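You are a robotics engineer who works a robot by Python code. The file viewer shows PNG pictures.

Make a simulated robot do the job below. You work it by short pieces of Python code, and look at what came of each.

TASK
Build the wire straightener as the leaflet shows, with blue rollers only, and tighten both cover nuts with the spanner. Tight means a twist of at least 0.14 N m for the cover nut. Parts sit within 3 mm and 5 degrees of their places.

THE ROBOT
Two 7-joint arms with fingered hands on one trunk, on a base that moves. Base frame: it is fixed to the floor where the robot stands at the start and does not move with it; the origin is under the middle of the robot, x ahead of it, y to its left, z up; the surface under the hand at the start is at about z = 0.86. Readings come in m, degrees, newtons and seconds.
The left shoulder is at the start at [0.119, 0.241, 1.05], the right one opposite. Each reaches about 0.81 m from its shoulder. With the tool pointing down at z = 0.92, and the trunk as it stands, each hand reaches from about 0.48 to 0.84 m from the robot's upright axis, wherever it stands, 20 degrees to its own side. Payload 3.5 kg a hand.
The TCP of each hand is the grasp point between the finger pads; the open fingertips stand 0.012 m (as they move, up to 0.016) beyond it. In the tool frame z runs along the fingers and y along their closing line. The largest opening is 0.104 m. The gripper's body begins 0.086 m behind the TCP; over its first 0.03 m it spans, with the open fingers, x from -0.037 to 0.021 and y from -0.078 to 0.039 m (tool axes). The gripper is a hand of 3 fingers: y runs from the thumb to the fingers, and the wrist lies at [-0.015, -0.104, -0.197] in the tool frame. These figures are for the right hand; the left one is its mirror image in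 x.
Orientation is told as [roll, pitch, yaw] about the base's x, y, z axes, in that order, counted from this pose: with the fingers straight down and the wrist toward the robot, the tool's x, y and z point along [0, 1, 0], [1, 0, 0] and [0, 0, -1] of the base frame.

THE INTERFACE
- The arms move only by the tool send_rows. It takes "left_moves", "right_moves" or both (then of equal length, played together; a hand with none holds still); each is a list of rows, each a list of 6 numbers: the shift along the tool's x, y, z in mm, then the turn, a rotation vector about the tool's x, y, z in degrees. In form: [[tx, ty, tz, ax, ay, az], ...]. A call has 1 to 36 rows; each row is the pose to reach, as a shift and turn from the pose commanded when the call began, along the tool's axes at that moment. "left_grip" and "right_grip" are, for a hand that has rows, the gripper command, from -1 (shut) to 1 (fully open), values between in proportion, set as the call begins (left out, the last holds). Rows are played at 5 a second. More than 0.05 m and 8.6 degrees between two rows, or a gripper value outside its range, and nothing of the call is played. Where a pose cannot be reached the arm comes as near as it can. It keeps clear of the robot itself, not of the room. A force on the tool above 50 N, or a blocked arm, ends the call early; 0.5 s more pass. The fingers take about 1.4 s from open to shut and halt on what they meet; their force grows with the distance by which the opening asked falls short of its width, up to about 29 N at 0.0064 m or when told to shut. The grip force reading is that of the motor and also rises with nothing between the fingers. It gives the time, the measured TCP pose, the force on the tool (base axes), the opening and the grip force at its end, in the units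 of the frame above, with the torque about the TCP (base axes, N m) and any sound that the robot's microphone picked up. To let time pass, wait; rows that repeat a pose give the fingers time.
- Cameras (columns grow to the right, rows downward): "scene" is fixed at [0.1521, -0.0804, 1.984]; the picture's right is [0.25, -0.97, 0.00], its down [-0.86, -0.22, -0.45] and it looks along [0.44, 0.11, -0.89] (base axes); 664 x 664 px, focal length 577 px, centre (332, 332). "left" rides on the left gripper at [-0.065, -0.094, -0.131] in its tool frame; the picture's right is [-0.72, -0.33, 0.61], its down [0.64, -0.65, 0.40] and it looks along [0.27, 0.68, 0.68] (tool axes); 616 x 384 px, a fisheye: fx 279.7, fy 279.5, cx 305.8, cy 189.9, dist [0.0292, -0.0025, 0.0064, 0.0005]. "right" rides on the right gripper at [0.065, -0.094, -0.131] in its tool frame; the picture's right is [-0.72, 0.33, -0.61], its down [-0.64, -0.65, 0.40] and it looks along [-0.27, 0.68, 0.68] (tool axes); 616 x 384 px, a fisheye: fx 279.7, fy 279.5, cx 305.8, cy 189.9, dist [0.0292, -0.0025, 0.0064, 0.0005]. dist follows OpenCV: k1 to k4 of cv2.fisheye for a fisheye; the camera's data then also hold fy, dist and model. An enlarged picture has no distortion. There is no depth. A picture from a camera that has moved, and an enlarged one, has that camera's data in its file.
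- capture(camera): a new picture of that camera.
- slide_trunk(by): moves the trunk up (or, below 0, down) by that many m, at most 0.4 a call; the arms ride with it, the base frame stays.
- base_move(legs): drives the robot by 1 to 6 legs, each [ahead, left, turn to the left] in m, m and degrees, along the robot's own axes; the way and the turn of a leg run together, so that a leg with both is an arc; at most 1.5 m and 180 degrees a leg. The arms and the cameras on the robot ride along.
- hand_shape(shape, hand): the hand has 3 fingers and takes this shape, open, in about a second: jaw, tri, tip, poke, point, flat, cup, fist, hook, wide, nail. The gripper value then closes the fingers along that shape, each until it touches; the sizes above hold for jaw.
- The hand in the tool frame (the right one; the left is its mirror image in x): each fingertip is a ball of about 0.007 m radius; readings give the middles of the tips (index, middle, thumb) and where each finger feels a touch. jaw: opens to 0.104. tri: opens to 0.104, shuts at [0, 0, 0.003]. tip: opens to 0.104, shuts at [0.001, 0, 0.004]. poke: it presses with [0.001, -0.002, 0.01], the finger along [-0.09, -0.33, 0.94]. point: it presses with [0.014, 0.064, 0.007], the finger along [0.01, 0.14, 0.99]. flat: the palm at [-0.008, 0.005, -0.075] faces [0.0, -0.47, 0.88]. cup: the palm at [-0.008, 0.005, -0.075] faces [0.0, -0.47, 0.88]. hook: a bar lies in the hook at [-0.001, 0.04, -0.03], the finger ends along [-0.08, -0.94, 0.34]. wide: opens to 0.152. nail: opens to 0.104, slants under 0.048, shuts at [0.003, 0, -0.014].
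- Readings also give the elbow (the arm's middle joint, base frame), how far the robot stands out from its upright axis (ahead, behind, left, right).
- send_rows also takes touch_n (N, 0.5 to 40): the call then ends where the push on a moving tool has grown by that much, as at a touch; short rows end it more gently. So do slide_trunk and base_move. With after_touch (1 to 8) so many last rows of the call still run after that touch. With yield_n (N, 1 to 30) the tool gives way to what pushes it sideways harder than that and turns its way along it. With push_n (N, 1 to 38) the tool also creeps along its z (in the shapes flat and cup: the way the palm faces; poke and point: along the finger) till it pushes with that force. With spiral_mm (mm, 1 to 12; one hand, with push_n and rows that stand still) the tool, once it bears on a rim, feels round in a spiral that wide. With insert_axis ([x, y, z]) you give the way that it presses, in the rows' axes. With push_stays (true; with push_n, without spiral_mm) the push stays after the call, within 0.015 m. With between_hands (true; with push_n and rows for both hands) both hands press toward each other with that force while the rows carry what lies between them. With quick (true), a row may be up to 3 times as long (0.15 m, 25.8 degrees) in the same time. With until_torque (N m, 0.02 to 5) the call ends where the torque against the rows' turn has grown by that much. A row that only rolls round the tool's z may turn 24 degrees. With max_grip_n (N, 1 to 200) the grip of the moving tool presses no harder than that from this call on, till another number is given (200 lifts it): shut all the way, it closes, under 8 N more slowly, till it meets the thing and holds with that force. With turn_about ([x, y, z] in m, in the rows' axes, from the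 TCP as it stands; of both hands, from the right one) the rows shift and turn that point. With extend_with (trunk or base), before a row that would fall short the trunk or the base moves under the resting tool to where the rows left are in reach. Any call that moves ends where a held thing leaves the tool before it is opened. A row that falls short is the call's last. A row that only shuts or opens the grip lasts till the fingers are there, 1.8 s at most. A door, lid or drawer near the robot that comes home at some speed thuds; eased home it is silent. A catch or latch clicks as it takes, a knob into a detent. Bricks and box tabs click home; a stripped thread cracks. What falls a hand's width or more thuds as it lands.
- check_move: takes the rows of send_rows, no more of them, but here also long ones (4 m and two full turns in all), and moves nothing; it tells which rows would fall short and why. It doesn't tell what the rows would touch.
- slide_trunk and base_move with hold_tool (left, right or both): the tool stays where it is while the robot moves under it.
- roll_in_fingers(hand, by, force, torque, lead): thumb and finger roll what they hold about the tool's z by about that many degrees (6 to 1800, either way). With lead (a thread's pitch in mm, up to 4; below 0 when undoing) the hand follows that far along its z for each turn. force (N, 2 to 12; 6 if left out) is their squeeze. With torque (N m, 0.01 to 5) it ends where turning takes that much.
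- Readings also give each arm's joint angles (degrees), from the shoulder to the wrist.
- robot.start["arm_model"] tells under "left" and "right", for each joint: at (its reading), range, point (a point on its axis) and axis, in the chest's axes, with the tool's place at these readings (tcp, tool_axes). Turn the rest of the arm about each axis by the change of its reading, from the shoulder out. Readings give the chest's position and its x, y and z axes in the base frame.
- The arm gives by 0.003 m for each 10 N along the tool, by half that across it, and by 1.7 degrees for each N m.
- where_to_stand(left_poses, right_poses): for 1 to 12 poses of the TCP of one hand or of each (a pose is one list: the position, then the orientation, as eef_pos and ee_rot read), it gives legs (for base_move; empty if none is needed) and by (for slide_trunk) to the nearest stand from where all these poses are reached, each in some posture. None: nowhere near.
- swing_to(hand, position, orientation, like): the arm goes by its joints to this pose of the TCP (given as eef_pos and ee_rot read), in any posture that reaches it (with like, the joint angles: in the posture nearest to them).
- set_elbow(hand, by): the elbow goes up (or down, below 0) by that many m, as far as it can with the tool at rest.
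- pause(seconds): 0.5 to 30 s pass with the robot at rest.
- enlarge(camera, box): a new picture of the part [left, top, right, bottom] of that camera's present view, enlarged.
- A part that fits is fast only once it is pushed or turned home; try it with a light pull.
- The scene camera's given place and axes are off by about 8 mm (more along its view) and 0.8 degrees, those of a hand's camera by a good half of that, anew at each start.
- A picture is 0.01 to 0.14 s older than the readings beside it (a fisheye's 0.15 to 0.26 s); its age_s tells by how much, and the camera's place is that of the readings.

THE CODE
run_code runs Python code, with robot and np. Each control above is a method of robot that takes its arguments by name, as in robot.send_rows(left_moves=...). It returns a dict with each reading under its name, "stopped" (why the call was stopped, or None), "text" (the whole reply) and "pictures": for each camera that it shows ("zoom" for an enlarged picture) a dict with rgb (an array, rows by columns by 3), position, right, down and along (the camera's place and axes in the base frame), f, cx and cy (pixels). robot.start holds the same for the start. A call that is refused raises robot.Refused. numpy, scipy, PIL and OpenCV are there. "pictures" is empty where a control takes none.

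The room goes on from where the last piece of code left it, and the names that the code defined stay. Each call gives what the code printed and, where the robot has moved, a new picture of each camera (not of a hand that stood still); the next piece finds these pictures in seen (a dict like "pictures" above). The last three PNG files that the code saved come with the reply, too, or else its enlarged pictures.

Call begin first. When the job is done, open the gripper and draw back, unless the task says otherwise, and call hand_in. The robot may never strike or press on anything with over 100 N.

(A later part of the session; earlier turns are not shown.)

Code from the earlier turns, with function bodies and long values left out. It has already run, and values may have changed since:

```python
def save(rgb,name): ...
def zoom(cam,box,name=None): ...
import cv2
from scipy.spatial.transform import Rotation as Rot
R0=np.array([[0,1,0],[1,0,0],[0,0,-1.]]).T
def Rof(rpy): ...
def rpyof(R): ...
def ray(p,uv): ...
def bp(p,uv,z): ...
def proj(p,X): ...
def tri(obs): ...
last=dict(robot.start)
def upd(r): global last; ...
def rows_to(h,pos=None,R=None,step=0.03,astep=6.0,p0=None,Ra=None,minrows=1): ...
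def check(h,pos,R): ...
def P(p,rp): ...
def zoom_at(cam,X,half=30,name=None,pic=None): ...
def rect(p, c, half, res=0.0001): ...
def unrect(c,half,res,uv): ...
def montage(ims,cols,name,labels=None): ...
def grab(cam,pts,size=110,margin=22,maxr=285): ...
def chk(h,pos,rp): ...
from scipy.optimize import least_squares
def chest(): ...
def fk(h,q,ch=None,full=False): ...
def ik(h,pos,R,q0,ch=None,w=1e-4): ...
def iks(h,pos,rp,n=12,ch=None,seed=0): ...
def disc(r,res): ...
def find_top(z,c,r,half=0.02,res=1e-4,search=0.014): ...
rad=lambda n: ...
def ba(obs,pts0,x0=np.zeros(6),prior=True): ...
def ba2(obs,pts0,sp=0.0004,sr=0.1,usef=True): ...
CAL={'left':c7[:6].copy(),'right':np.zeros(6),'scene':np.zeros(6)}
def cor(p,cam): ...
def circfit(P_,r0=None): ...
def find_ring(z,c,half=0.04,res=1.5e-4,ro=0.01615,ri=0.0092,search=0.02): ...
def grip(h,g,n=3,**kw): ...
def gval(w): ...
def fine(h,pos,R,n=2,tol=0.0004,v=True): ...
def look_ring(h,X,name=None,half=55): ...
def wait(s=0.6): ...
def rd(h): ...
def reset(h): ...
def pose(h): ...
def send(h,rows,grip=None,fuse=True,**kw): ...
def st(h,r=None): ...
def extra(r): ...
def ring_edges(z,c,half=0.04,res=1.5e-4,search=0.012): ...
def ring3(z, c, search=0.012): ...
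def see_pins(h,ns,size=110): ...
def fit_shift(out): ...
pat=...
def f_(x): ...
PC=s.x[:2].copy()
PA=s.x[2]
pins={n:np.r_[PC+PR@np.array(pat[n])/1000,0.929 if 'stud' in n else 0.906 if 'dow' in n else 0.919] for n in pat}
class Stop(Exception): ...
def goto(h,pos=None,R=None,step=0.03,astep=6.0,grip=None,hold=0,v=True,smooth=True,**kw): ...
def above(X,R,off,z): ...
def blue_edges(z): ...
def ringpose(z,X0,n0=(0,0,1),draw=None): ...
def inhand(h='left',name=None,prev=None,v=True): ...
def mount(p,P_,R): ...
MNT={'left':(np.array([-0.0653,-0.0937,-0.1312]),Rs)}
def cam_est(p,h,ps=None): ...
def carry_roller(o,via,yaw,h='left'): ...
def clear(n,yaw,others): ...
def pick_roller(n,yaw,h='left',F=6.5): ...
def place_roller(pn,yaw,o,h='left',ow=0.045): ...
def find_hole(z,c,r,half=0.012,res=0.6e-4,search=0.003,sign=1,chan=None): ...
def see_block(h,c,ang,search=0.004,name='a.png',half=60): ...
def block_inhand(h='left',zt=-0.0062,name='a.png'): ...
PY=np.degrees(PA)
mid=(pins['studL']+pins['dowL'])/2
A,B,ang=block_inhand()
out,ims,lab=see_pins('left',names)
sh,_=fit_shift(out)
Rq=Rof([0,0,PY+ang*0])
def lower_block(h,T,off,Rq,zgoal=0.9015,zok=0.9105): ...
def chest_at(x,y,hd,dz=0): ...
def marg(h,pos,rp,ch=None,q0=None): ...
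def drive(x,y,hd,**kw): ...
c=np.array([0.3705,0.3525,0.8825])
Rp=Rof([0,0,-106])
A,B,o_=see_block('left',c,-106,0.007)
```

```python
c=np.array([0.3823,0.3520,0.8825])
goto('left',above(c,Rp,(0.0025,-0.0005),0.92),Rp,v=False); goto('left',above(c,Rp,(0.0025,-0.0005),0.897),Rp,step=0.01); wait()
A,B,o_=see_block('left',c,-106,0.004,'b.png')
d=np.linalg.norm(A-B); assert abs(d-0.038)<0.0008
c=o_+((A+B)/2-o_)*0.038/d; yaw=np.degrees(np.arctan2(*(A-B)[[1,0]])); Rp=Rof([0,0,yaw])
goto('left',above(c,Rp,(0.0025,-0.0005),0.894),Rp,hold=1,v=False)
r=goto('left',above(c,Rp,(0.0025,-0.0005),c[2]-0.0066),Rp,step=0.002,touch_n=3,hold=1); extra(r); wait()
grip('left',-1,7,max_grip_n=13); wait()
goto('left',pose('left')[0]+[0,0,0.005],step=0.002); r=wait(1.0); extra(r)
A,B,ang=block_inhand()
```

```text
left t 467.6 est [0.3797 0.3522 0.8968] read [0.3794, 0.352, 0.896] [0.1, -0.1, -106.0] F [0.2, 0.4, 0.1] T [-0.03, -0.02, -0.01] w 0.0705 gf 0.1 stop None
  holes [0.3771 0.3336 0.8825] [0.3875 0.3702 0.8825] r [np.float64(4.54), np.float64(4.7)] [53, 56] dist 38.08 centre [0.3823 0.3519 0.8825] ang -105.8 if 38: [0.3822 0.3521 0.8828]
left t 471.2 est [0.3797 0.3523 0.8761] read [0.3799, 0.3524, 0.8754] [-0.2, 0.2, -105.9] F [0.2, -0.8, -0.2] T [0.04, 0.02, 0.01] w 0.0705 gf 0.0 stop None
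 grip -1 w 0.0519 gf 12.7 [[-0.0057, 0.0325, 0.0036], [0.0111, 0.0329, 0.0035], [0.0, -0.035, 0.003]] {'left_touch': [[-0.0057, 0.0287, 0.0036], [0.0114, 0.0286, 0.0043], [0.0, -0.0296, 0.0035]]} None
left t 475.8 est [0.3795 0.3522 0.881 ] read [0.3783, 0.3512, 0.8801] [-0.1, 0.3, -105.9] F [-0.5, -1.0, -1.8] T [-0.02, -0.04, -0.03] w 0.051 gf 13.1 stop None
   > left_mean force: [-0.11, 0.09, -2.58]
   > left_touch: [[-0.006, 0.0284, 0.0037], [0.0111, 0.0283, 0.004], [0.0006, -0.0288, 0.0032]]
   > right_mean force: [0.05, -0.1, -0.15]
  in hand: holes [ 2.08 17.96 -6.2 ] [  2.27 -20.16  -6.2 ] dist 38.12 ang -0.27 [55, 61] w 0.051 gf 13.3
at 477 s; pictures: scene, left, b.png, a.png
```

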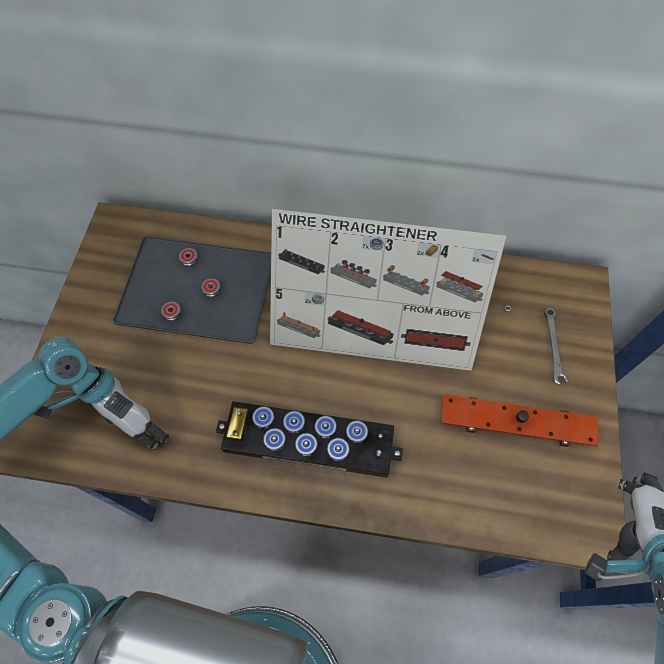

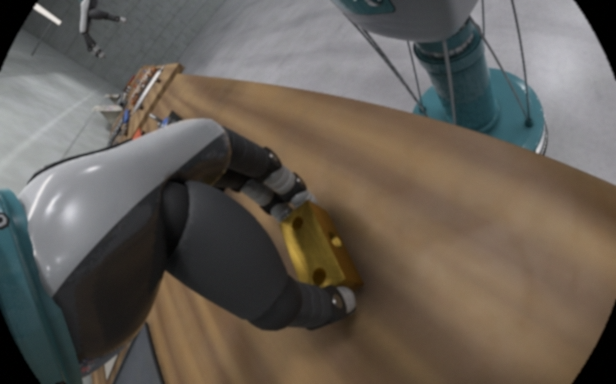

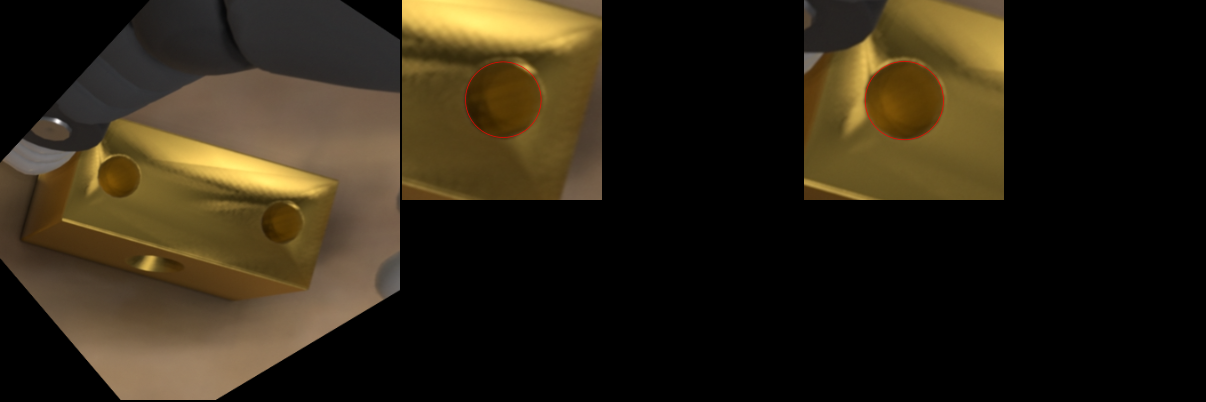

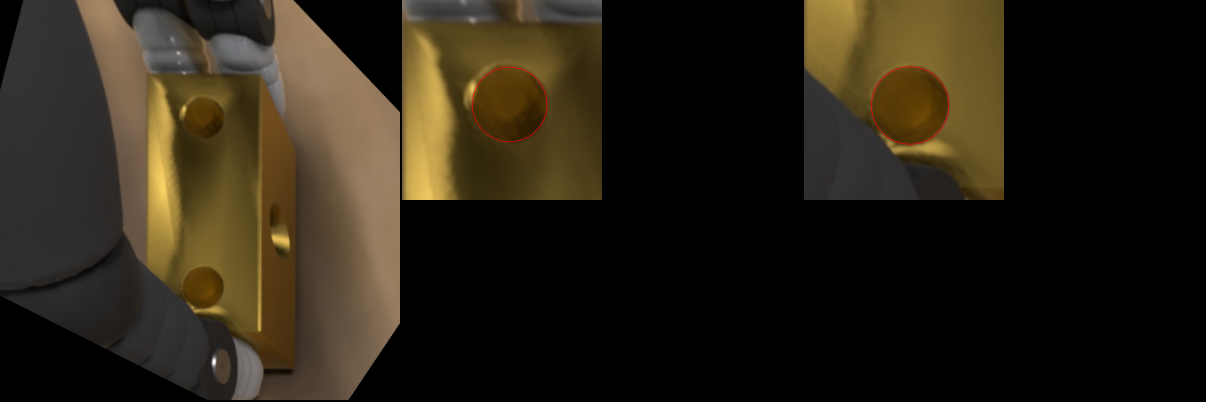

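```python
goto('left',pose('left')[0]*[1,1,0]+[0,0,0.90],step=0.008,v=False)
goto('left',[0.53,0.29,0.90],Rof([0,0,-30]),step=0.02,astep=4)
goto('left',[0.56,-0.095,0.90],Rof([0,0,PY]),step=0.022,astep=4); wait(); A,B,ang=block_inhand()
goto('left',pose('left')[0]*[1,1,0]+[0,0,0.98],step=0.015,v=False)
mid=(pins['studR']+pins['dowR'])/2; Rq=Rof([0,0,PY-ang])
goto('left',above(mid,Rq,(A+B)/2,0.98)+[0.0,0.012,0],Rq,step=0.02); wait(); A,B,ang=block_inhand(); print(last['left_joint angles'])
out,ims,lab=see_pins('left',['studR','dowR','B4','F3','B3','F2']); montage(ims,6,'b.png',lab); print(fit_shift(out))
```

```text
left t 483.2 est [0.53 0.29 0.9 ] read [0.5298, 0.2896, 0.8979] [-0.2, 0.0, -30.1] F [0.0, 0.2, -2.9] T [0.0, 0.01, -0.01] w 0.051 gf 13.1 stop None
left t 487.7 est [ 0.56  -0.095  0.9  ] read [0.5594, -0.0946, 0.9] [0.1, -0.2, 5.5] F [0.4, 1.0, -2.4] T [-0.02, 0.02, 0.02] w 0.051 gf 13.1 stop None
  in hand: holes [ 1.93 18.02 -6.2 ] [  1.95 -19.7   -6.2 ] dist 37.72 ang -0.03 [59, 54] w 0.051 gf 12.9
left t 492.3 est [ 0.4624 -0.0856  0.98  ] read [0.4619, -0.0844, 0.9809] [-0.1, 0.3, 5.4] F [-0.5, 0.4, -2.7] T [0.03, -0.04, 0.01] w 0.051 gf 13.2 stop None
  in hand: holes [ 1.84 17.48 -6.2 ] [  2.05 -20.39  -6.2 ] dist 37.86 ang -0.32 [61, 52] w 0.051 gf 13.4
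[121.6, -0.5, -85.7, 81.1, 68.2, -100.0, 92.8]
(array([-0.0004,  0.0001, -0.0026]), {'dowR': 0.31, 'F2': 0.34})
at 493 s; pictures: scene, left, a.png, b.png
```

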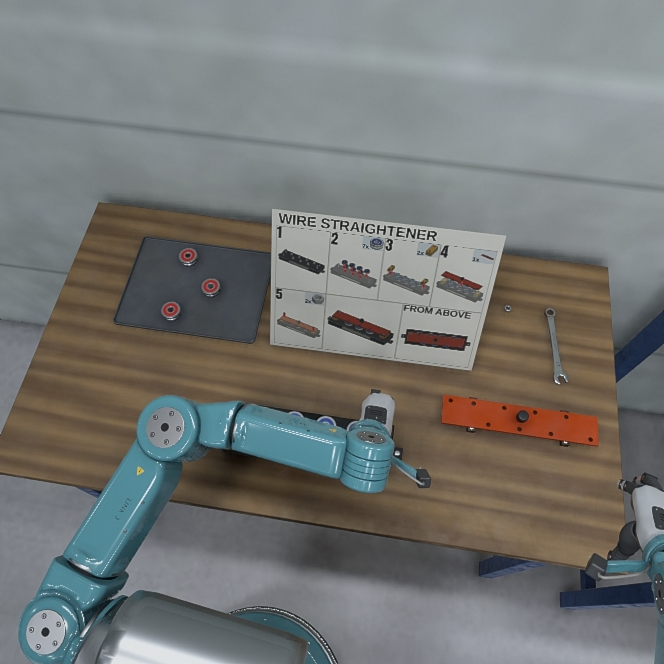

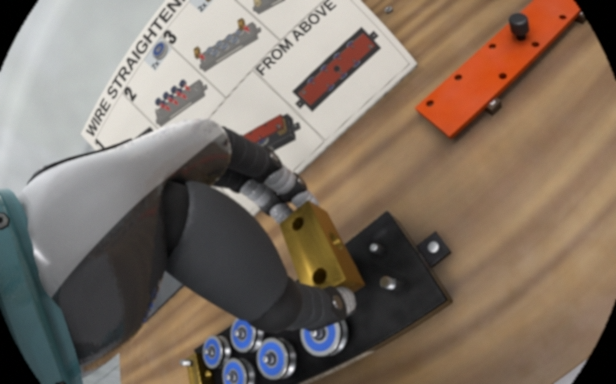

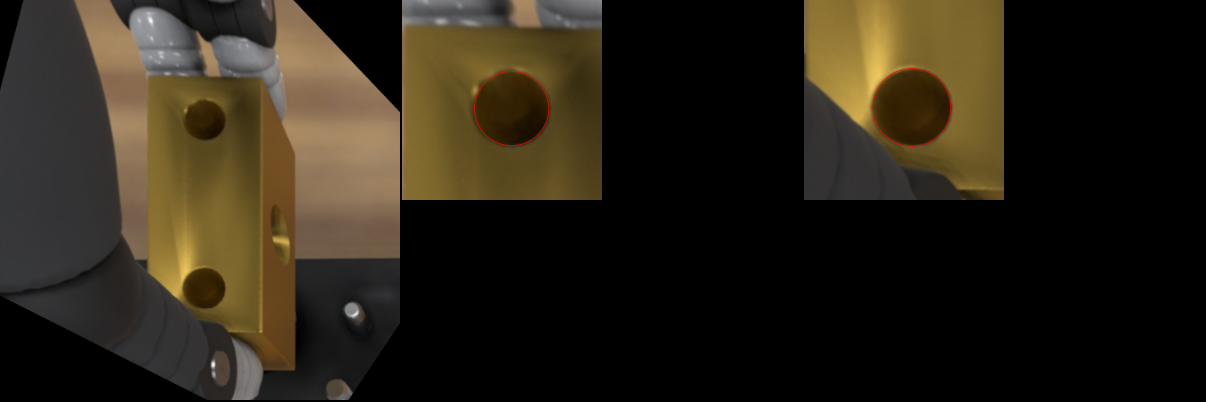

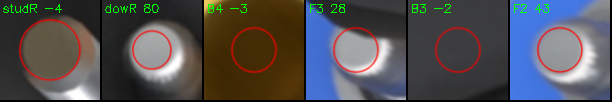

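```python
def see_pins(h,ns,size=110,thr=35):
    g=grab(h,{n:pins[n] for n in ns},size=size,margin=16); out={};ims=[];lab=[]
    for n,z in g['z'].items():
        z=cam_est(z,h); X,sc,crop=find_top(z,pins[n],rad(n),half=0.012,search=0.004)
        ims.append(crop); lab.append(f'{n} {sc:.0f}')
        if sc>thr: out[n]=(X,z['position'])
    return out,ims,lab
out,ims,lab=see_pins('left',['studR','dowR','F3','F2'],thr=-20); sh,e=fit_shift(out); print(sh,e,{n:((X-pins[n])*1000).round(1) for n,(X,_) in out.items()})
sh=(sh+np.mean([out[n][0]-pins[n] for n in('studR','dowR')],0))/2; print(sh)
Rq=Rof([0,0,PY+0.2])
goto('left',above(mid+sh,Rq,(A+B)/2,0.96),Rq,step=0.01,v=False)
lower_block('left',mid+sh,(A+B)/2,Rq)
zoom('left',[250,175,390,315],'a.png')
```

```text
[-0.0007 -0.0001 -0.0023] {'studR': 0.19, 'dowR': 0.51, 'F3': 0.45, 'F2': 0.28} {'studR': array([-1.3, -1. ,  0. ]), 'dowR': array([-1.4, -0.5,  0. ]), 'F3': array([-1.8, -1.8,  0. ]), 'F2': array([-1.4, -2.9,  0. ])}
[-0.001  -0.0004 -0.0011]
  down to [ 0.462  -0.0978  0.9065] F [0.29 0.58 1.76] T [0.0, -0.03, -0.01] 0.0513
at 503 s; pictures: scene, left, a.png
```

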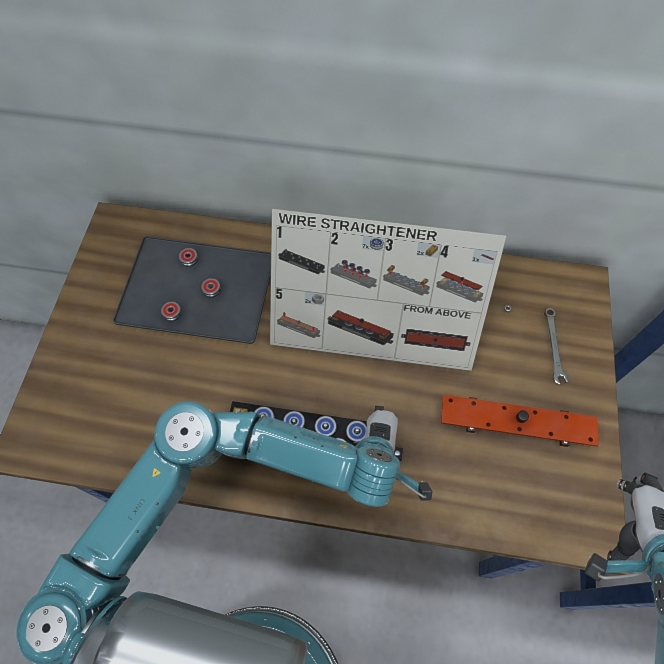

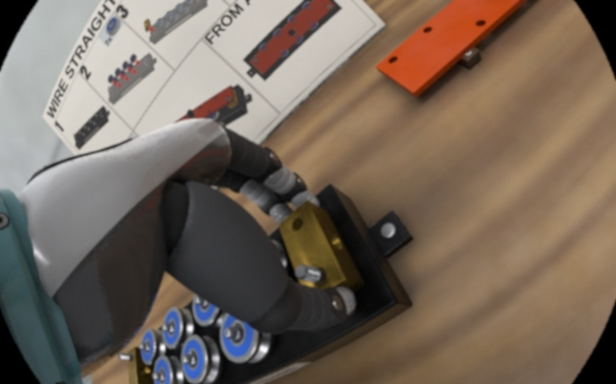

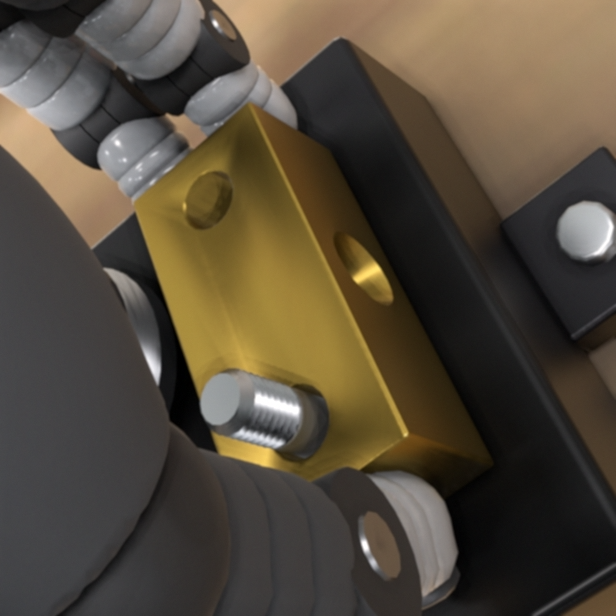

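```python
grip('left',gval(0.070),5); goto('left',pose('left')[0]*[1,1,0]+[0,0,0.98],step=0.01,v=False)
goto('left',[0.42,0.42,1.08],Rof([0,0,-20]),step=0.04)
drive(-0.09,-0.05,0)
print(last['right_joint angles'])
for p,rp in [([0.46,0.0,0.99],[0,0,5]),([0.46,0.0,0.98],[0,0,60]),([0.43,0.06,0.98],[0,0,95]),([0.44,-0.05,1.0],[-20,20,40]),([0.50,-0.04,0.99],[20,-10,40]),([0.5,0.1,0.97],[0,0,40]),([0.58,-0.37,0.9],[0,0,5]),([0.448,0.04,0.93],[0,0,5])]:
    chk('right',p,rp)
```

```text
grip 0.346 w 0.0693 gf 0.1 [[-0.0062, 0.0414, 0.0038], [0.011, 0.0423, 0.0045], [0.0002, -0.0432, 0.003]] {} None
left t 511.2 est [0.4203 0.4198 1.08  ] read [0.4214, 0.4191, 1.0799] [0.0, -0.3, -19.8] F [0.8, -0.4, -0.7] T [0.0, 0.0, 0.01] w 0.0693 gf 0.1 stop None
base [-0.094, -0.047, -0.3] None [0.355, 0.3932, 1.0804] [0.457, -0.4676, 1.1042]
[132.7, 67.9, -77.8, 89.8, 86.1, -93.2, 21.2]
[0.46, 0.0, 0.99] [0, 0, 5] every row is in reach
[0.46, 0.0, 0.98] [0, 0, 60] every row is in reach
[0.43, 0.06, 0.98] [0, 0, 95] every row is in reach
[0.44, -0.05, 1.0] [-20, 20, 40] every row is in reach
[0.5, -0.04, 0.99] [20, -10, 40] every row is in reach
[0.5, 0.1, 0.97] [0, 0, 40] every row is in reach
[0.58, -0.37, 0.9] [0, 0, 5] every row is in reach
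[0.448, 0.04, 0.93] [0, 0, 5] every row is in reach
at 513 s; pictures: scene, right, left
```

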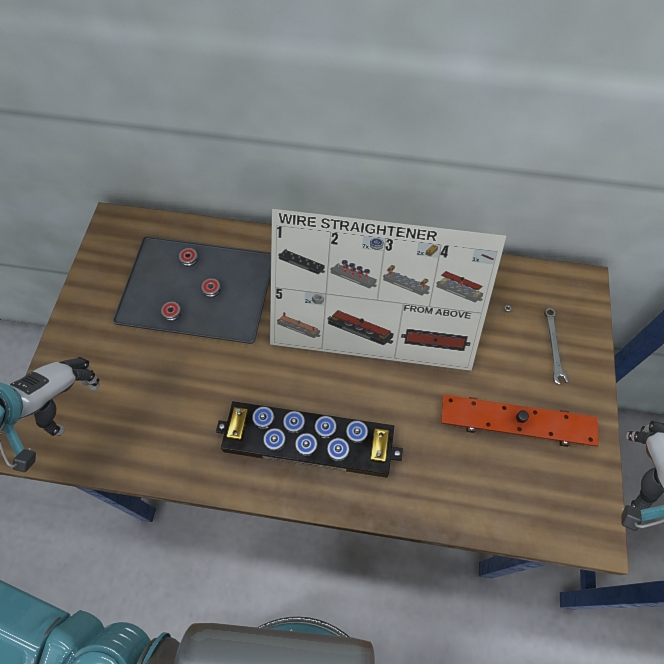

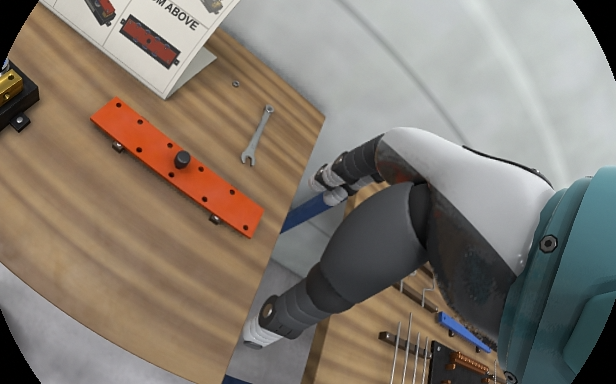

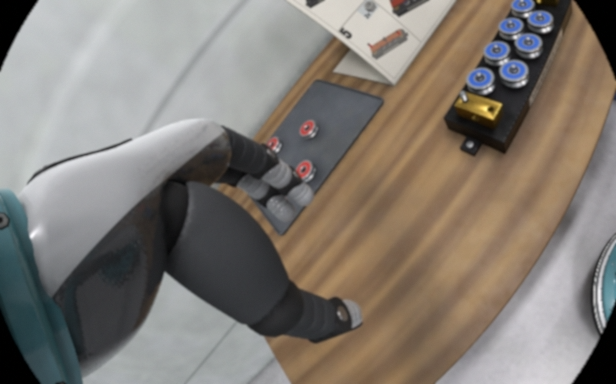

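```python
def avg(h,n=2,d=3):
    for i in range(n):
        send(h,[[0,0,-d,0,0,0]]*2); send(h,[[0,0,d,0,0,0]]*2)
    wait()
PN=['B1','B2','B3','B4','F1','F2','F3','studL','studR']
vr=[]
goto('right',[0.46,-0.2,1.03],Rof([0,0,5]),grip=gval(0.04),v=False)
for p,rp in [([0.46,-0.04,0.99],[0,0,5]),([0.50,0.08,0.97],[0,0,40]),([0.46,0.0,0.98],[0,0,60]),([0.45,0.06,0.98],[0,0,95]),([0.44,-0.05,1.0],[-20,20,40]),([0.50,-0.04,0.99],[20,-10,40])]:
    goto('right',p,Rof(rp),v=False); avg('right'); vr.append(grab('right',{n:pins[n] for n in PN},margin=30)); print(pose('right')[0],list(vr[-1]['z']))
```

```text
[ 0.4597 -0.0403  0.9896] ['B1', 'studL', 'B2', 'B3', 'B4', 'F1', 'F2', 'F3', 'studR']
[0.4997 0.0798 0.9702] ['B1', 'B2', 'B3', 'F1', 'F2', 'studL']
[0.4604 0.0006 0.98  ] ['B1', 'studL', 'B2', 'F2', 'B3', 'F3', 'B4', 'F1']
[0.4494 0.0601 0.9798] ['B1', 'studL', 'B2', 'B3', 'F1', 'F2', 'F3']
[ 0.4397 -0.0498  1.    ] ['B1', 'F1', 'B2', 'F2', 'B3', 'F3', 'B4', 'studR']
[ 0.4998 -0.0407  0.99  ] ['B1', 'studL', 'B2', 'F2', 'F1', 'B3', 'F3', 'B4']
at 547 s; pictures: scene, right, 812_zoom.png, 813_zoom.png, 814_zoom.png
```

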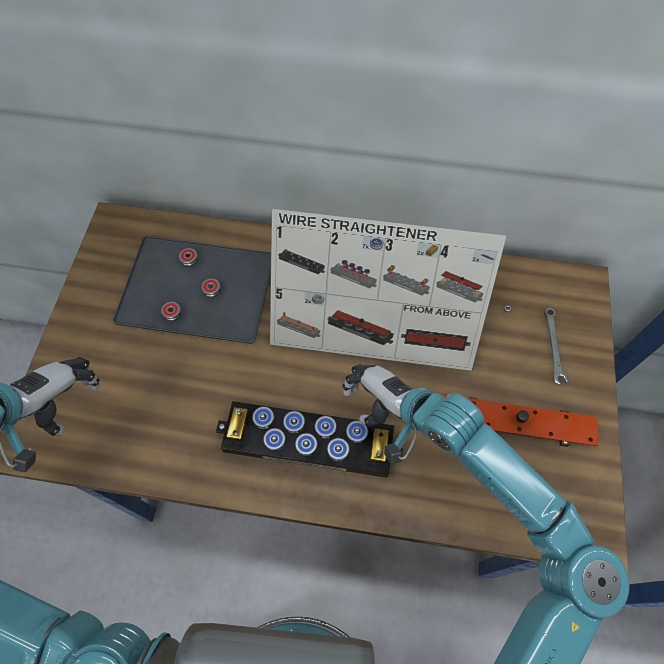

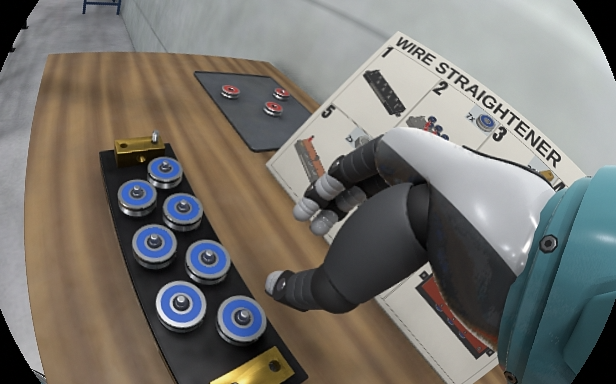

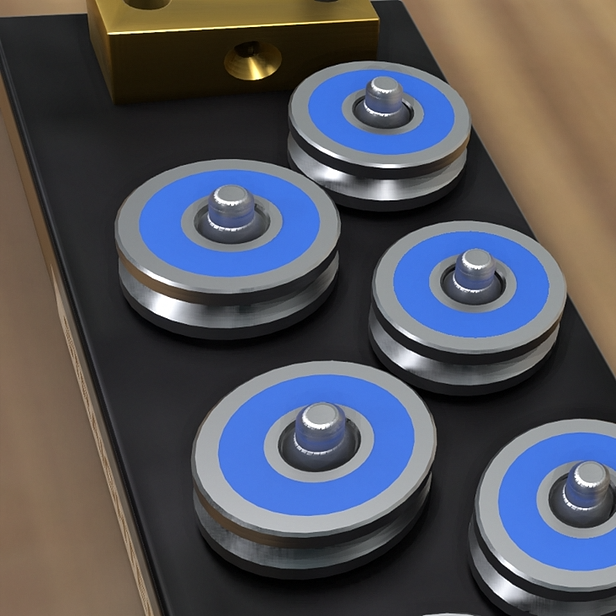

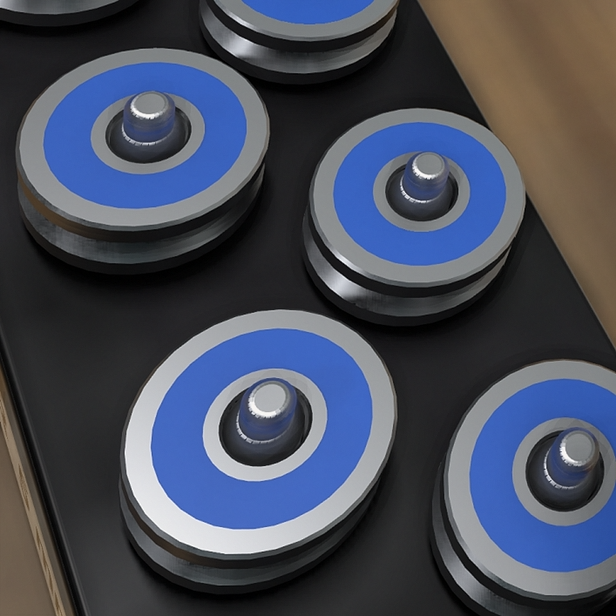

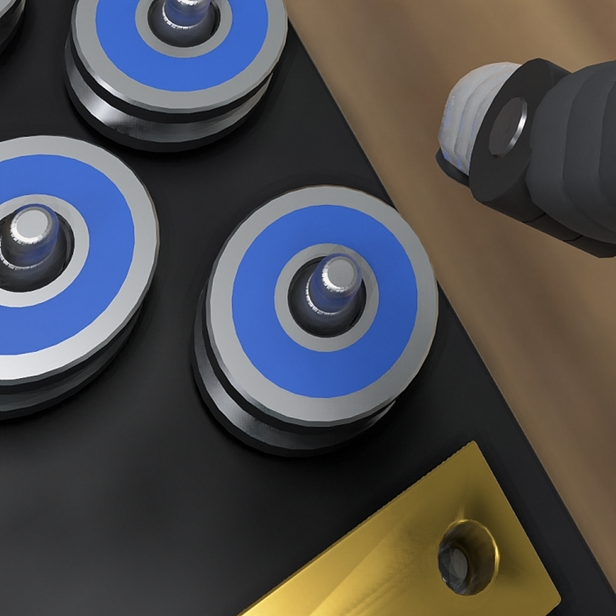

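```python
def collect(vs,h,search):
    obs=[];ims=[];lab=[]
    for i,v in enumerate(vs):
        t,Rm=MNT[h]; pe,Re=v['pose']
        for n,z0 in v['z'].items():
            z=cam_est(z0,h,v['pose']); X,sc,crop=find_top(z,pins[n],rad(n),half=0.018,search=search)
            if sc>25:
                d=X-z['position']; Rc=np.array([z['right'],z['down'],z['along']]).T
                obs.append((i,n,Rc.T@d/np.linalg.norm(d),pe+Re@t,Re@Rm)); ims.append(crop); lab.append(f'{i}{n} {sc:.0f}')
    montage(ims,12,'a.png',lab); return obs
CAL['right']=np.zeros(6)
obsR=collect(vr,'right',0.009)
def fitcal(obs,sp=0.0004,sr=0.1,robust=True):
    vs=sorted({o[0] for o in obs}); N=6+4
    def res(x):
        out=[]; V=x[N:].reshape(-1,6); dRs=Rot.from_rotvec(x[3:6]+V[:,3:]).as_matrix(); Rz=Rot.from_rotvec([0,0,x[9]]).as_matrix(); C=np.r_[PC,0.919]
        for i,n,d,c,Rc in obs:
            k=vs.index(i); X=C+Rz@(pins[n]-C)+x[6:9]; e=(Rc@dRs[k]).T@(X-(c+Rc@(x[:3]+V[k,:3]))); out.append(np.cross(e,d)/0.00015)
        return np.concatenate(out+[x[:3]/0.008,x[3:6]/0.008,x[6:9]/0.001,[x[9]/0.003],(V[:,:3]/sp).ravel(),(V[:,3:]/np.radians(sr)).ravel()])
    s=least_squares(res,np.zeros(N+6*len(vs)),x_scale=0.001,loss='soft_l1' if robust else 'linear',f_scale=2)
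    e=np.linalg.norm(s.fun[:3*len(obs)].reshape(-1,3),axis=1)*0.15; sd=np.sqrt(np.diag(np.linalg.inv(s.jac.T@s.jac)))
    print('cal mm',s.x[:3]*1000,'deg',np.degrees(s.x[3:6]),'plate',s.x[6:9]*1000,np.degrees(s.x[9]),'sd',sd[:3]*1000,np.degrees(sd[3:6]),'med e',np.median(e))
    V=s.x[N:].reshape(-1,6); print(np.c_[V[:,:3]*1000,np.degrees(V[:,3:])].round(2)); return s.x,e
x,e=fitcal(obsR); print([(o[0],o[1],round(float(k),2)) for o,k in zip(obsR,e)])
```

```text
cal mm [ 1.2877  0.5095 -2.4822] deg [ 0.5879  0.0163 -0.3492] plate [ 0.4531  0.0143 -0.9112] -0.07768409796838754 sd [0.6298 0.5625 0.6029] [0.1154 0.1136 0.1139] med e 0.06649711783534504
[[ 0.17 -0.08  0.06 -0.03  0.04 -0.08]
 [ 0.02 -0.15 -0.09  0.    0.01  0.13]
 [-0.16  0.08 -0.07  0.07 -0.01  0.1 ]
 [ 0.09 -0.09 -0.01  0.03  0.03  0.01]
 [-0.01  0.19 -0.18 -0.02 -0.07 -0.13]
 [-0.09  0.05  0.28 -0.04  0.   -0.03]]
[(0, 'B1', 0.18), (0, 'studL', 0.19), (0, 'B2', 0.1), (0, 'B3', 0.11), (0, 'B4', 0.22), (0, 'F1', 0.05), (0, 'F2', 0.06), (0, 'F3', 0.29), (0, 'studR', 0.3), (1, 'B1', 0.09), (1, 'B2', 0.07), (1, 'B3', 0.04), (1, 'F1', 0.04), (1, 'studL', 0.18), (2, 'B1', 0.23), (2, 'studL', 0.43), (2, 'B2', 0.05), (2, 'F2', 0.07), (2, 'B3', 0.07), (2, 'F3', 0.03), (2, 'B4', 0.12), (2, 'F1', 0.09), (3, 'B2', 0.03), (3, 'B3', 0.07), (3, 'F1', 0.04), (3, 'F2', 0.07), (3, 'F3', 0.06), (4, 'B1', 0.03), (4, 'F1', 0.03), (4, 'B2', 0.05), (4, 'F2', 0.05), (4, 'B3', 0.16), (4, 'F3', 0.03), (4, 'B4', 0.21), (4, 'studR', 0.31), (5, 'B1', 0.09), (5, 'B2', 0.03), (5, 'F2', 0.04), (5, 'F1', 0.02), (5, 'B3', 0.03), (5, 'F3', 0.03), (5, 'B4', 0.04)]
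at 547 s; pictures: a.png
```

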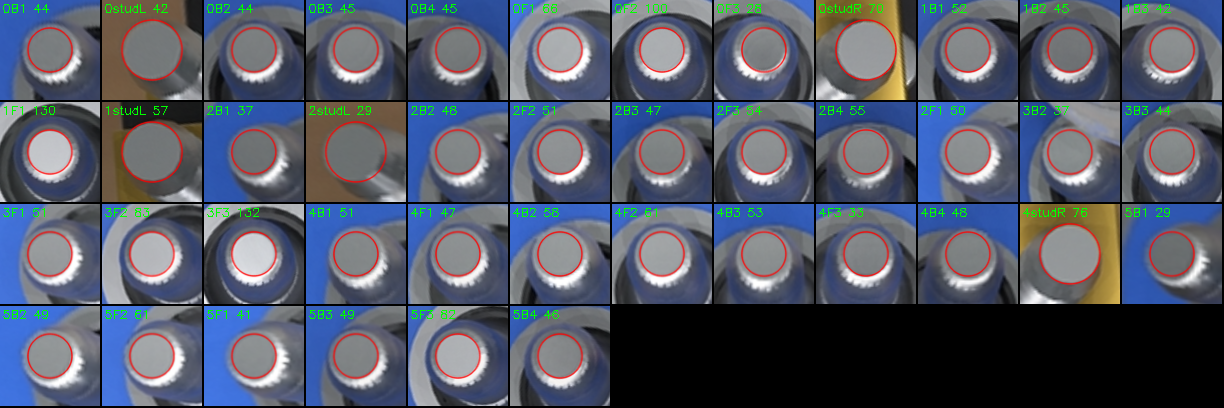

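```python
CAL['right']=x[:6].copy(); V=x[10:].reshape(-1,6); Cc=np.r_[PC,0.919]; Rz=Rot.from_rotvec([0,0,x[9]]).as_matrix()
pins={n:Cc+Rz@(pins[n]-Cc)+x[6:9] for n in pins}; PC=PC+x[6:8]; PA+=x[9]; PY=np.degrees(PA); PR=np.array([[np.cos(PA),-np.sin(PA)],[np.sin(PA),np.cos(PA)]])
for n in('studL','studR','B1','F3'):
    A_=np.zeros((3,3));b_=np.zeros(3)
    for i,m,d,c,Rc in obsR:
        if m!=n: continue
        dd=Rc@Rot.from_rotvec(x[3:6]+V[i,3:]).as_matrix()@d; M=np.eye(3)-np.outer(dd,dd); A_+=M; b_+=M@(c+Rc@(x[:3]+V[i,:3]))
    print(n,np.linalg.solve(A_,b_),pins[n])
goto('right',[0.50,-0.2,1.0],Rof([0,0,20]),v=False)
goto('right',[0.50,-0.40,0.93],Rof([0,-10,20])); wait()
kn=np.array([0.583,-0.365,0.9]); z=zoom_at('right',kn,45,'a.png')
zc=zoom('scene',[430,335,610,515],'b.png')
```

```text
studL [0.4551 0.1753 0.9272] [0.4549 0.1748 0.9281]
studR [ 0.4428 -0.0977  0.9274] [ 0.4427 -0.0976  0.9281]
B1 [0.4597 0.1301 0.9182] [0.4596 0.1301 0.9181]
F3 [ 0.435  -0.0231  0.9183] [ 0.4351 -0.023   0.9181]
right t 551.4 est [ 0.4998 -0.4     0.93  ] read [0.4993, -0.4001, 0.9301] [-0.2, -10.2, 20.2] F [-0.6, -0.4, -0.7] T [0.01, 0.02, -0.02] w 0.0402 gf 0.0 stop None
at 552 s; pictures: scene, right, a.png, b.png
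```

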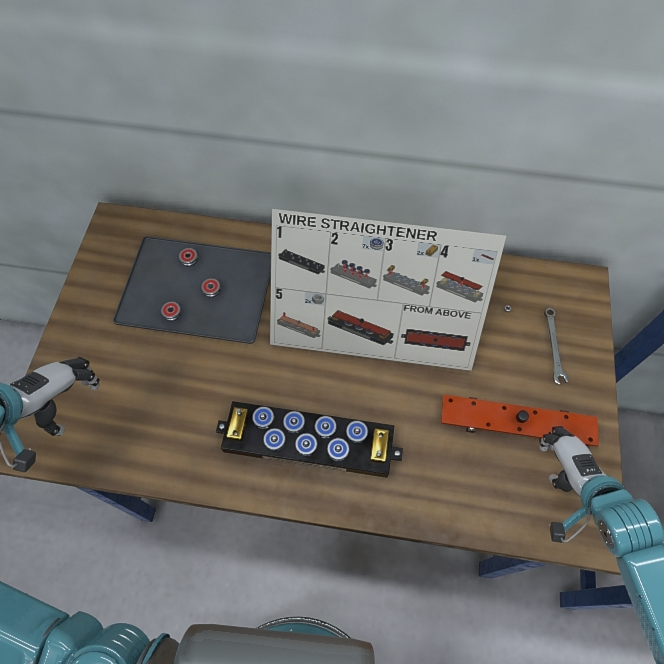

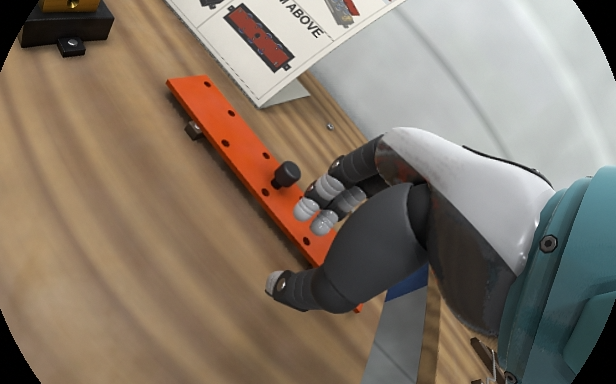

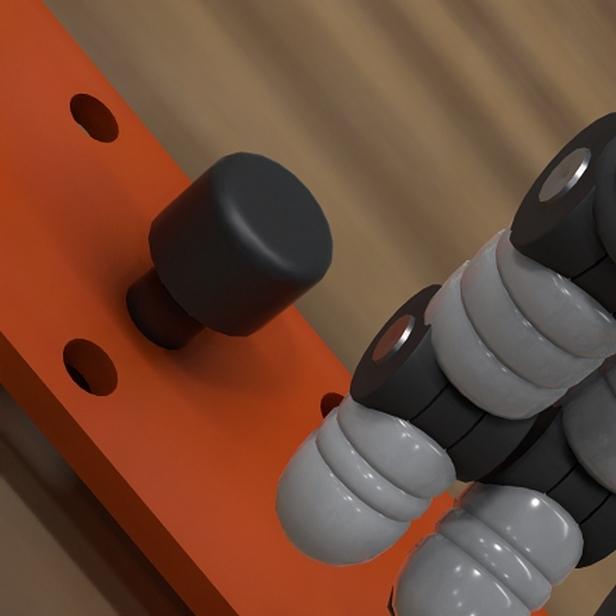

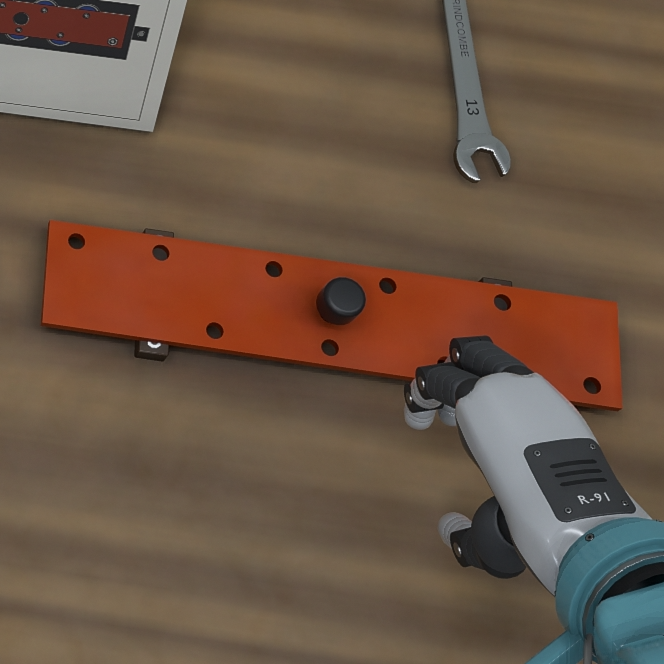

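```python
CH=['studL','B1','B2','B3','B4','F1','F2','F3','studR']
CP={n:np.r_[np.array(pat[n])/1000,0] for n in CH}
def fit_pose(ob,model,c0,R0_,tilt_sd=None):
    def res(x):
        R=Rot.from_rotvec(x[3:]).as_matrix()@R0_; out=[np.cross(x[:3]+R@model[n]-o,(X-o)/np.linalg.norm(X-o))*1000 for n,(X,o) in ob.items()]
        return np.concatenate(out+[x[3:5]*(0.1/np.radians(tilt_sd) if tilt_sd else 0.1)])
    s=least_squares(res,np.r_[c0,0,0,0],x_scale=[.001]*3+[.01]*3,loss='soft_l1',f_scale=0.15)
    e=np.linalg.norm(s.fun[:-2].reshape(-1,3),axis=1)
    return s.x[:3],Rot.from_rotvec(s.x[3:]).as_matrix()@R0_,{n:round(float(k),2) for n,k in zip(ob,e)}
def see_cover(h,c,R,search=0.004,name='a.png',ns=CH,tilt_sd=None):
    pts={n:c+R@CP[n] for n in ns}; g=grab(h,pts,margin=24); ob={};ims=[];lab=[]
    for n,z in g['z'].items():
        z=cam_est(z,h); X,r,k,im=find_hole(z,pts[n],0.0045,half=search+0.007,search=search,chan=lambda f:f[...,0])
        ims.append(im); lab.append(f'{n} {k} {r*1000:.2f}')
        if X is not None and k>=45 and abs(r-0.0045)<0.0004: ob[n]=(X,z['position'])
    montage([cv2.resize(i,(200,200)) for i in ims],5,name,lab)
    c,R,e=fit_pose(ob,CP,c,R,tilt_sd); print('  cover',c,Rot.from_matrix(R).as_euler('xyz',degrees=True).round(2),e); return c,R
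Rzd=lambda a:Rot.from_euler('z',a,degrees=True).as_matrix()
a1=bp(zc,(77,241),0.885); a2=bp(zc,(592,385),0.885); cc=(a1+a2)/2+[-0.007,-0.012,0]; d=a1-a2; cyaw=np.degrees(np.arctan2(d[1],d[0])-np.arctan2(0.27,0.038)); print(cc,cyaw,np.linalg.norm(d))
goto('right',[0.54,-0.40,0.98],Rof([0,0,10]),v=False); goto('right',[cc[0]+0.04,cc[1]-0.04,0.98],Rof([0,0,5])); avg('right',1)
cc,cR=see_cover('right',cc,Rzd(cyaw),0.008)
```

```text
[ 0.5863 -0.3623  0.885 ] 5.613550067565705 0.2768578385143966
right t 555.3 est [ 0.6267 -0.4019  0.9798] read [0.6282, -0.4004, 0.9793] [0.1, 0.0, 5.2] F [0.9, -0.5, 0.3] T [-0.02, 0.0, 0.0] w 0.0402 gf 0.0 stop None
  cover [ 0.5863 -0.3623  0.885 ] [0.   0.   5.61] {}
at 557 s; pictures: scene, right, a.png
```

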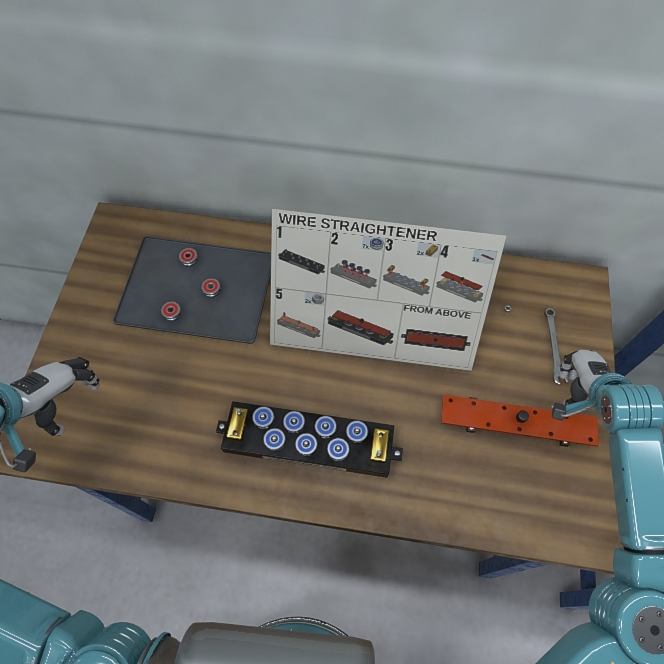

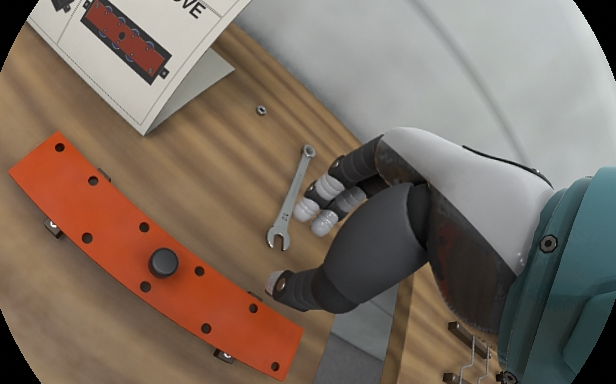

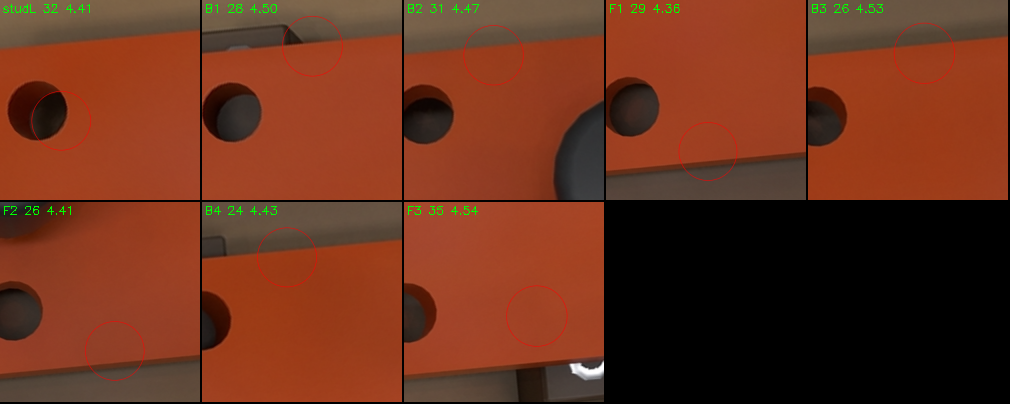

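```python
cc,cR=see_cover('right',cc+[-0.002,0.012,0],Rzd(5.6),0.005)
cc,cR=see_cover('right',cc,cR,0.002)
z=cam_est(zoom_at('right',cc+[0,0,0.02],50),'right')
montage([rect(z,cc+[0,0,hh],0.02,1e-4) for hh in(0.025,0.030,0.035)],3,'b.png',[25,30,35])
```

```text
cover [ 0.586  -0.3495  0.8789] [ 0.01 -0.09  5.46] {'studL': 0.01, 'B1': 0.02, 'B2': 0.01, 'F1': 0.03, 'B3': 0.03, 'F2': 0.0, 'B4': 0.0, 'F3': 0.01, 'studR': 0.01}
  cover [ 0.586  -0.3495  0.8789] [-0.02  0.06  5.44] {'studL': 0.02, 'B1': 0.01, 'B2': 0.03, 'F1': 0.02, 'F2': 0.03, 'B3': 0.02, 'F3': 0.04, 'B4': 0.05, 'studR': 0.06}
at 557 s; pictures: a.png, b.png
```

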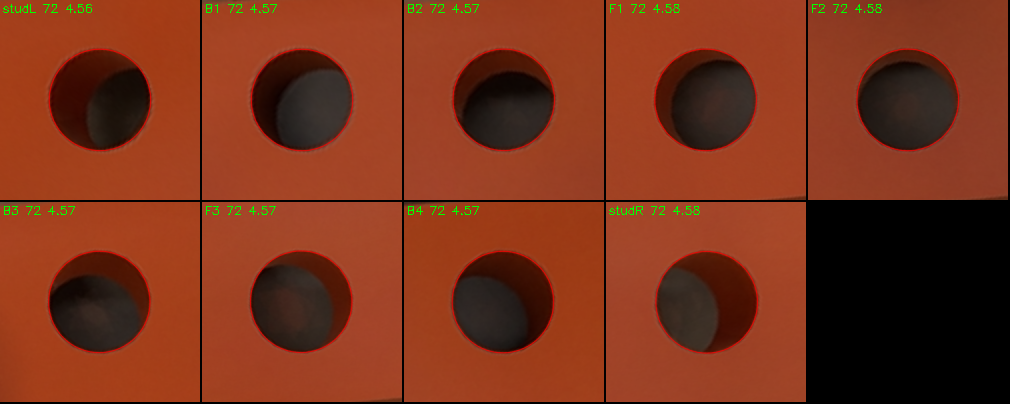

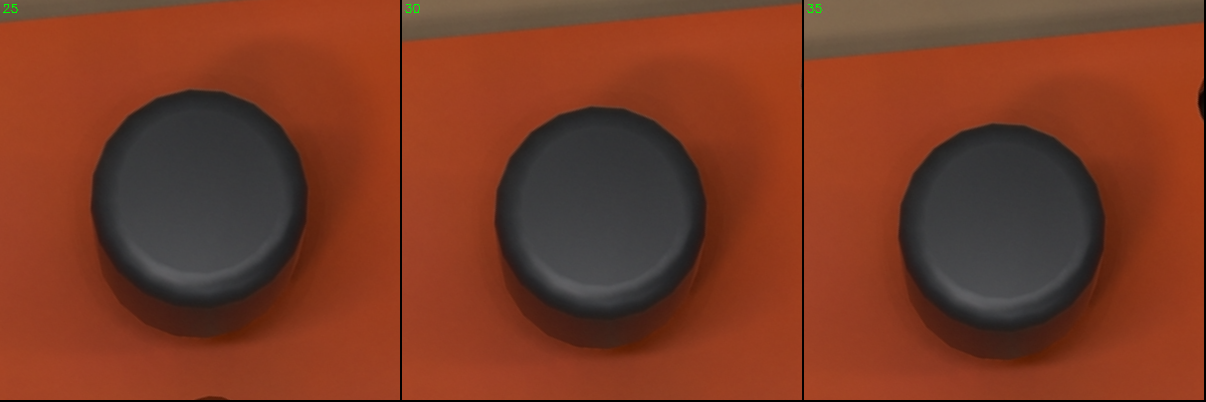

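```python
Rp=Rof([0,0,5.45]); koff=(-0.0015,-0.001)
goto('right',above(cc,Rp,koff,0.96),Rp,grip=gval(0.038),v=False); goto('right',above(cc,Rp,koff,0.925),Rp,step=0.012,v=False); wait()
cc,cR=see_cover('right',cc,cR,0.003,ns=['studL','B1','B2','F1','F2','F3'],tilt_sd=0.1)
r=goto('right',above(cc,Rp,koff,cc[2]+0.0215),Rp,step=0.002,touch_n=3,hold=1); extra(r); wait()
zoom('right',[240,170,380,310],'b.png')
r=grip('right',-1,7,max_grip_n=12); r=wait(); extra(r)
def cover_inhand(h='right',name='a.png',search=0.003):
    global CT
    p,R=pose(h); c,cR_=see_cover(h,p+R@CT[0],R@CT[1],search,name,ns=['studL','B1','B2','F1','F2','F3','B3']); CT=(R.T@(c-p),R.T@cR_)
    print('   in tool',(CT[0]*1000).round(2),Rot.from_matrix(R0@CT[1]).as_euler('xyz',degrees=True).round(2),'w',last[h+'_width'],'gf',last[h+'_gripper_force']); return c,cR_
p,R=pose('right'); CT=(R.T@(cc-p),R.T@cR)
cover_inhand()
goto('right',pose('right')[0]+[0,0,0.004],step=0.0015); r=wait(1.0); extra(r)
cover_inhand(); zoom('right',[240,170,380,310],'c.png')
```

```text
cover [ 0.5861 -0.3501  0.8793] [0.02 0.05 5.35] {'studL': 0.01, 'B1': 0.0, 'B2': 0.02, 'F1': 0.02, 'F2': 0.02, 'F3': 0.03}
right t 563.7 est [ 0.587  -0.3485  0.9005] read [0.5872, -0.3483, 0.899] [0.1, 0.0, 5.7] F [0.5, 0.4, 1.4] T [0.0, 0.01, -0.03] w 0.0384 gf 0.1 stop None
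 grip -1 w 0.014 gf 11.5 [[0.0066, 0.0124, 0.0045], [-0.0109, 0.0125, 0.0042], [0.0, -0.016, 0.0028]] {'right_touch': [[0.0043, 0.0081, 0.0035], [-0.0076, 0.0076, 0.0043], [-0.0015, -0.0106, 0.0025]]} None
   > left_mean force: [0.41, 0.07, -0.21]
   > right_mean force: [-0.04, 0.87, -0.21]
   > right_touch: [[0.003, 0.008, 0.0045], [-0.0081, 0.0075, 0.0047], [-0.0007, -0.0108, 0.0032]]
  cover [ 0.586  -0.3507  0.8788] [0.04 0.03 5.36] {'studL': 0.01, 'B1': 0.01, 'B2': 0.0, 'F1': 0.01, 'F2': 0.02, 'F3': 0.01}
   in tool [-2.1  -1.17 21.76] [ 0.03  0.03 -0.14] w 0.0132 gf 12.0
right t 569.0 est [ 0.587  -0.3485  0.9045] read [0.5869, -0.3495, 0.901] [0.1, 0.0, 5.5] F [0.6, 0.5, -6.1] T [0.04, 0.02, -0.01] w 0.0127 gf 12.1 stop None
   > left_mean force: [-0.16, 0.03, 0.05]
   > right_mean force: [-0.12, 0.19, -7.02]
   > right_touch: [[0.0026, 0.0076, 0.0038], [-0.0078, 0.0072, 0.0044], [-0.001, -0.0101, 0.0039]]
  cover [ 0.586  -0.351   0.8817] [ 0.01 -0.06  5.21] {'studL': 0.02, 'B1': 0.03, 'B2': 0.01, 'F1': 0.02, 'F2': 0.02, 'F3': 0.01}
   in tool [-2.37 -1.18 22.79] [-0.01 -0.06 -0.28] w 0.0126 gf 11.5
at 570 s; pictures: scene, right, b.png, a.png, c.png
```

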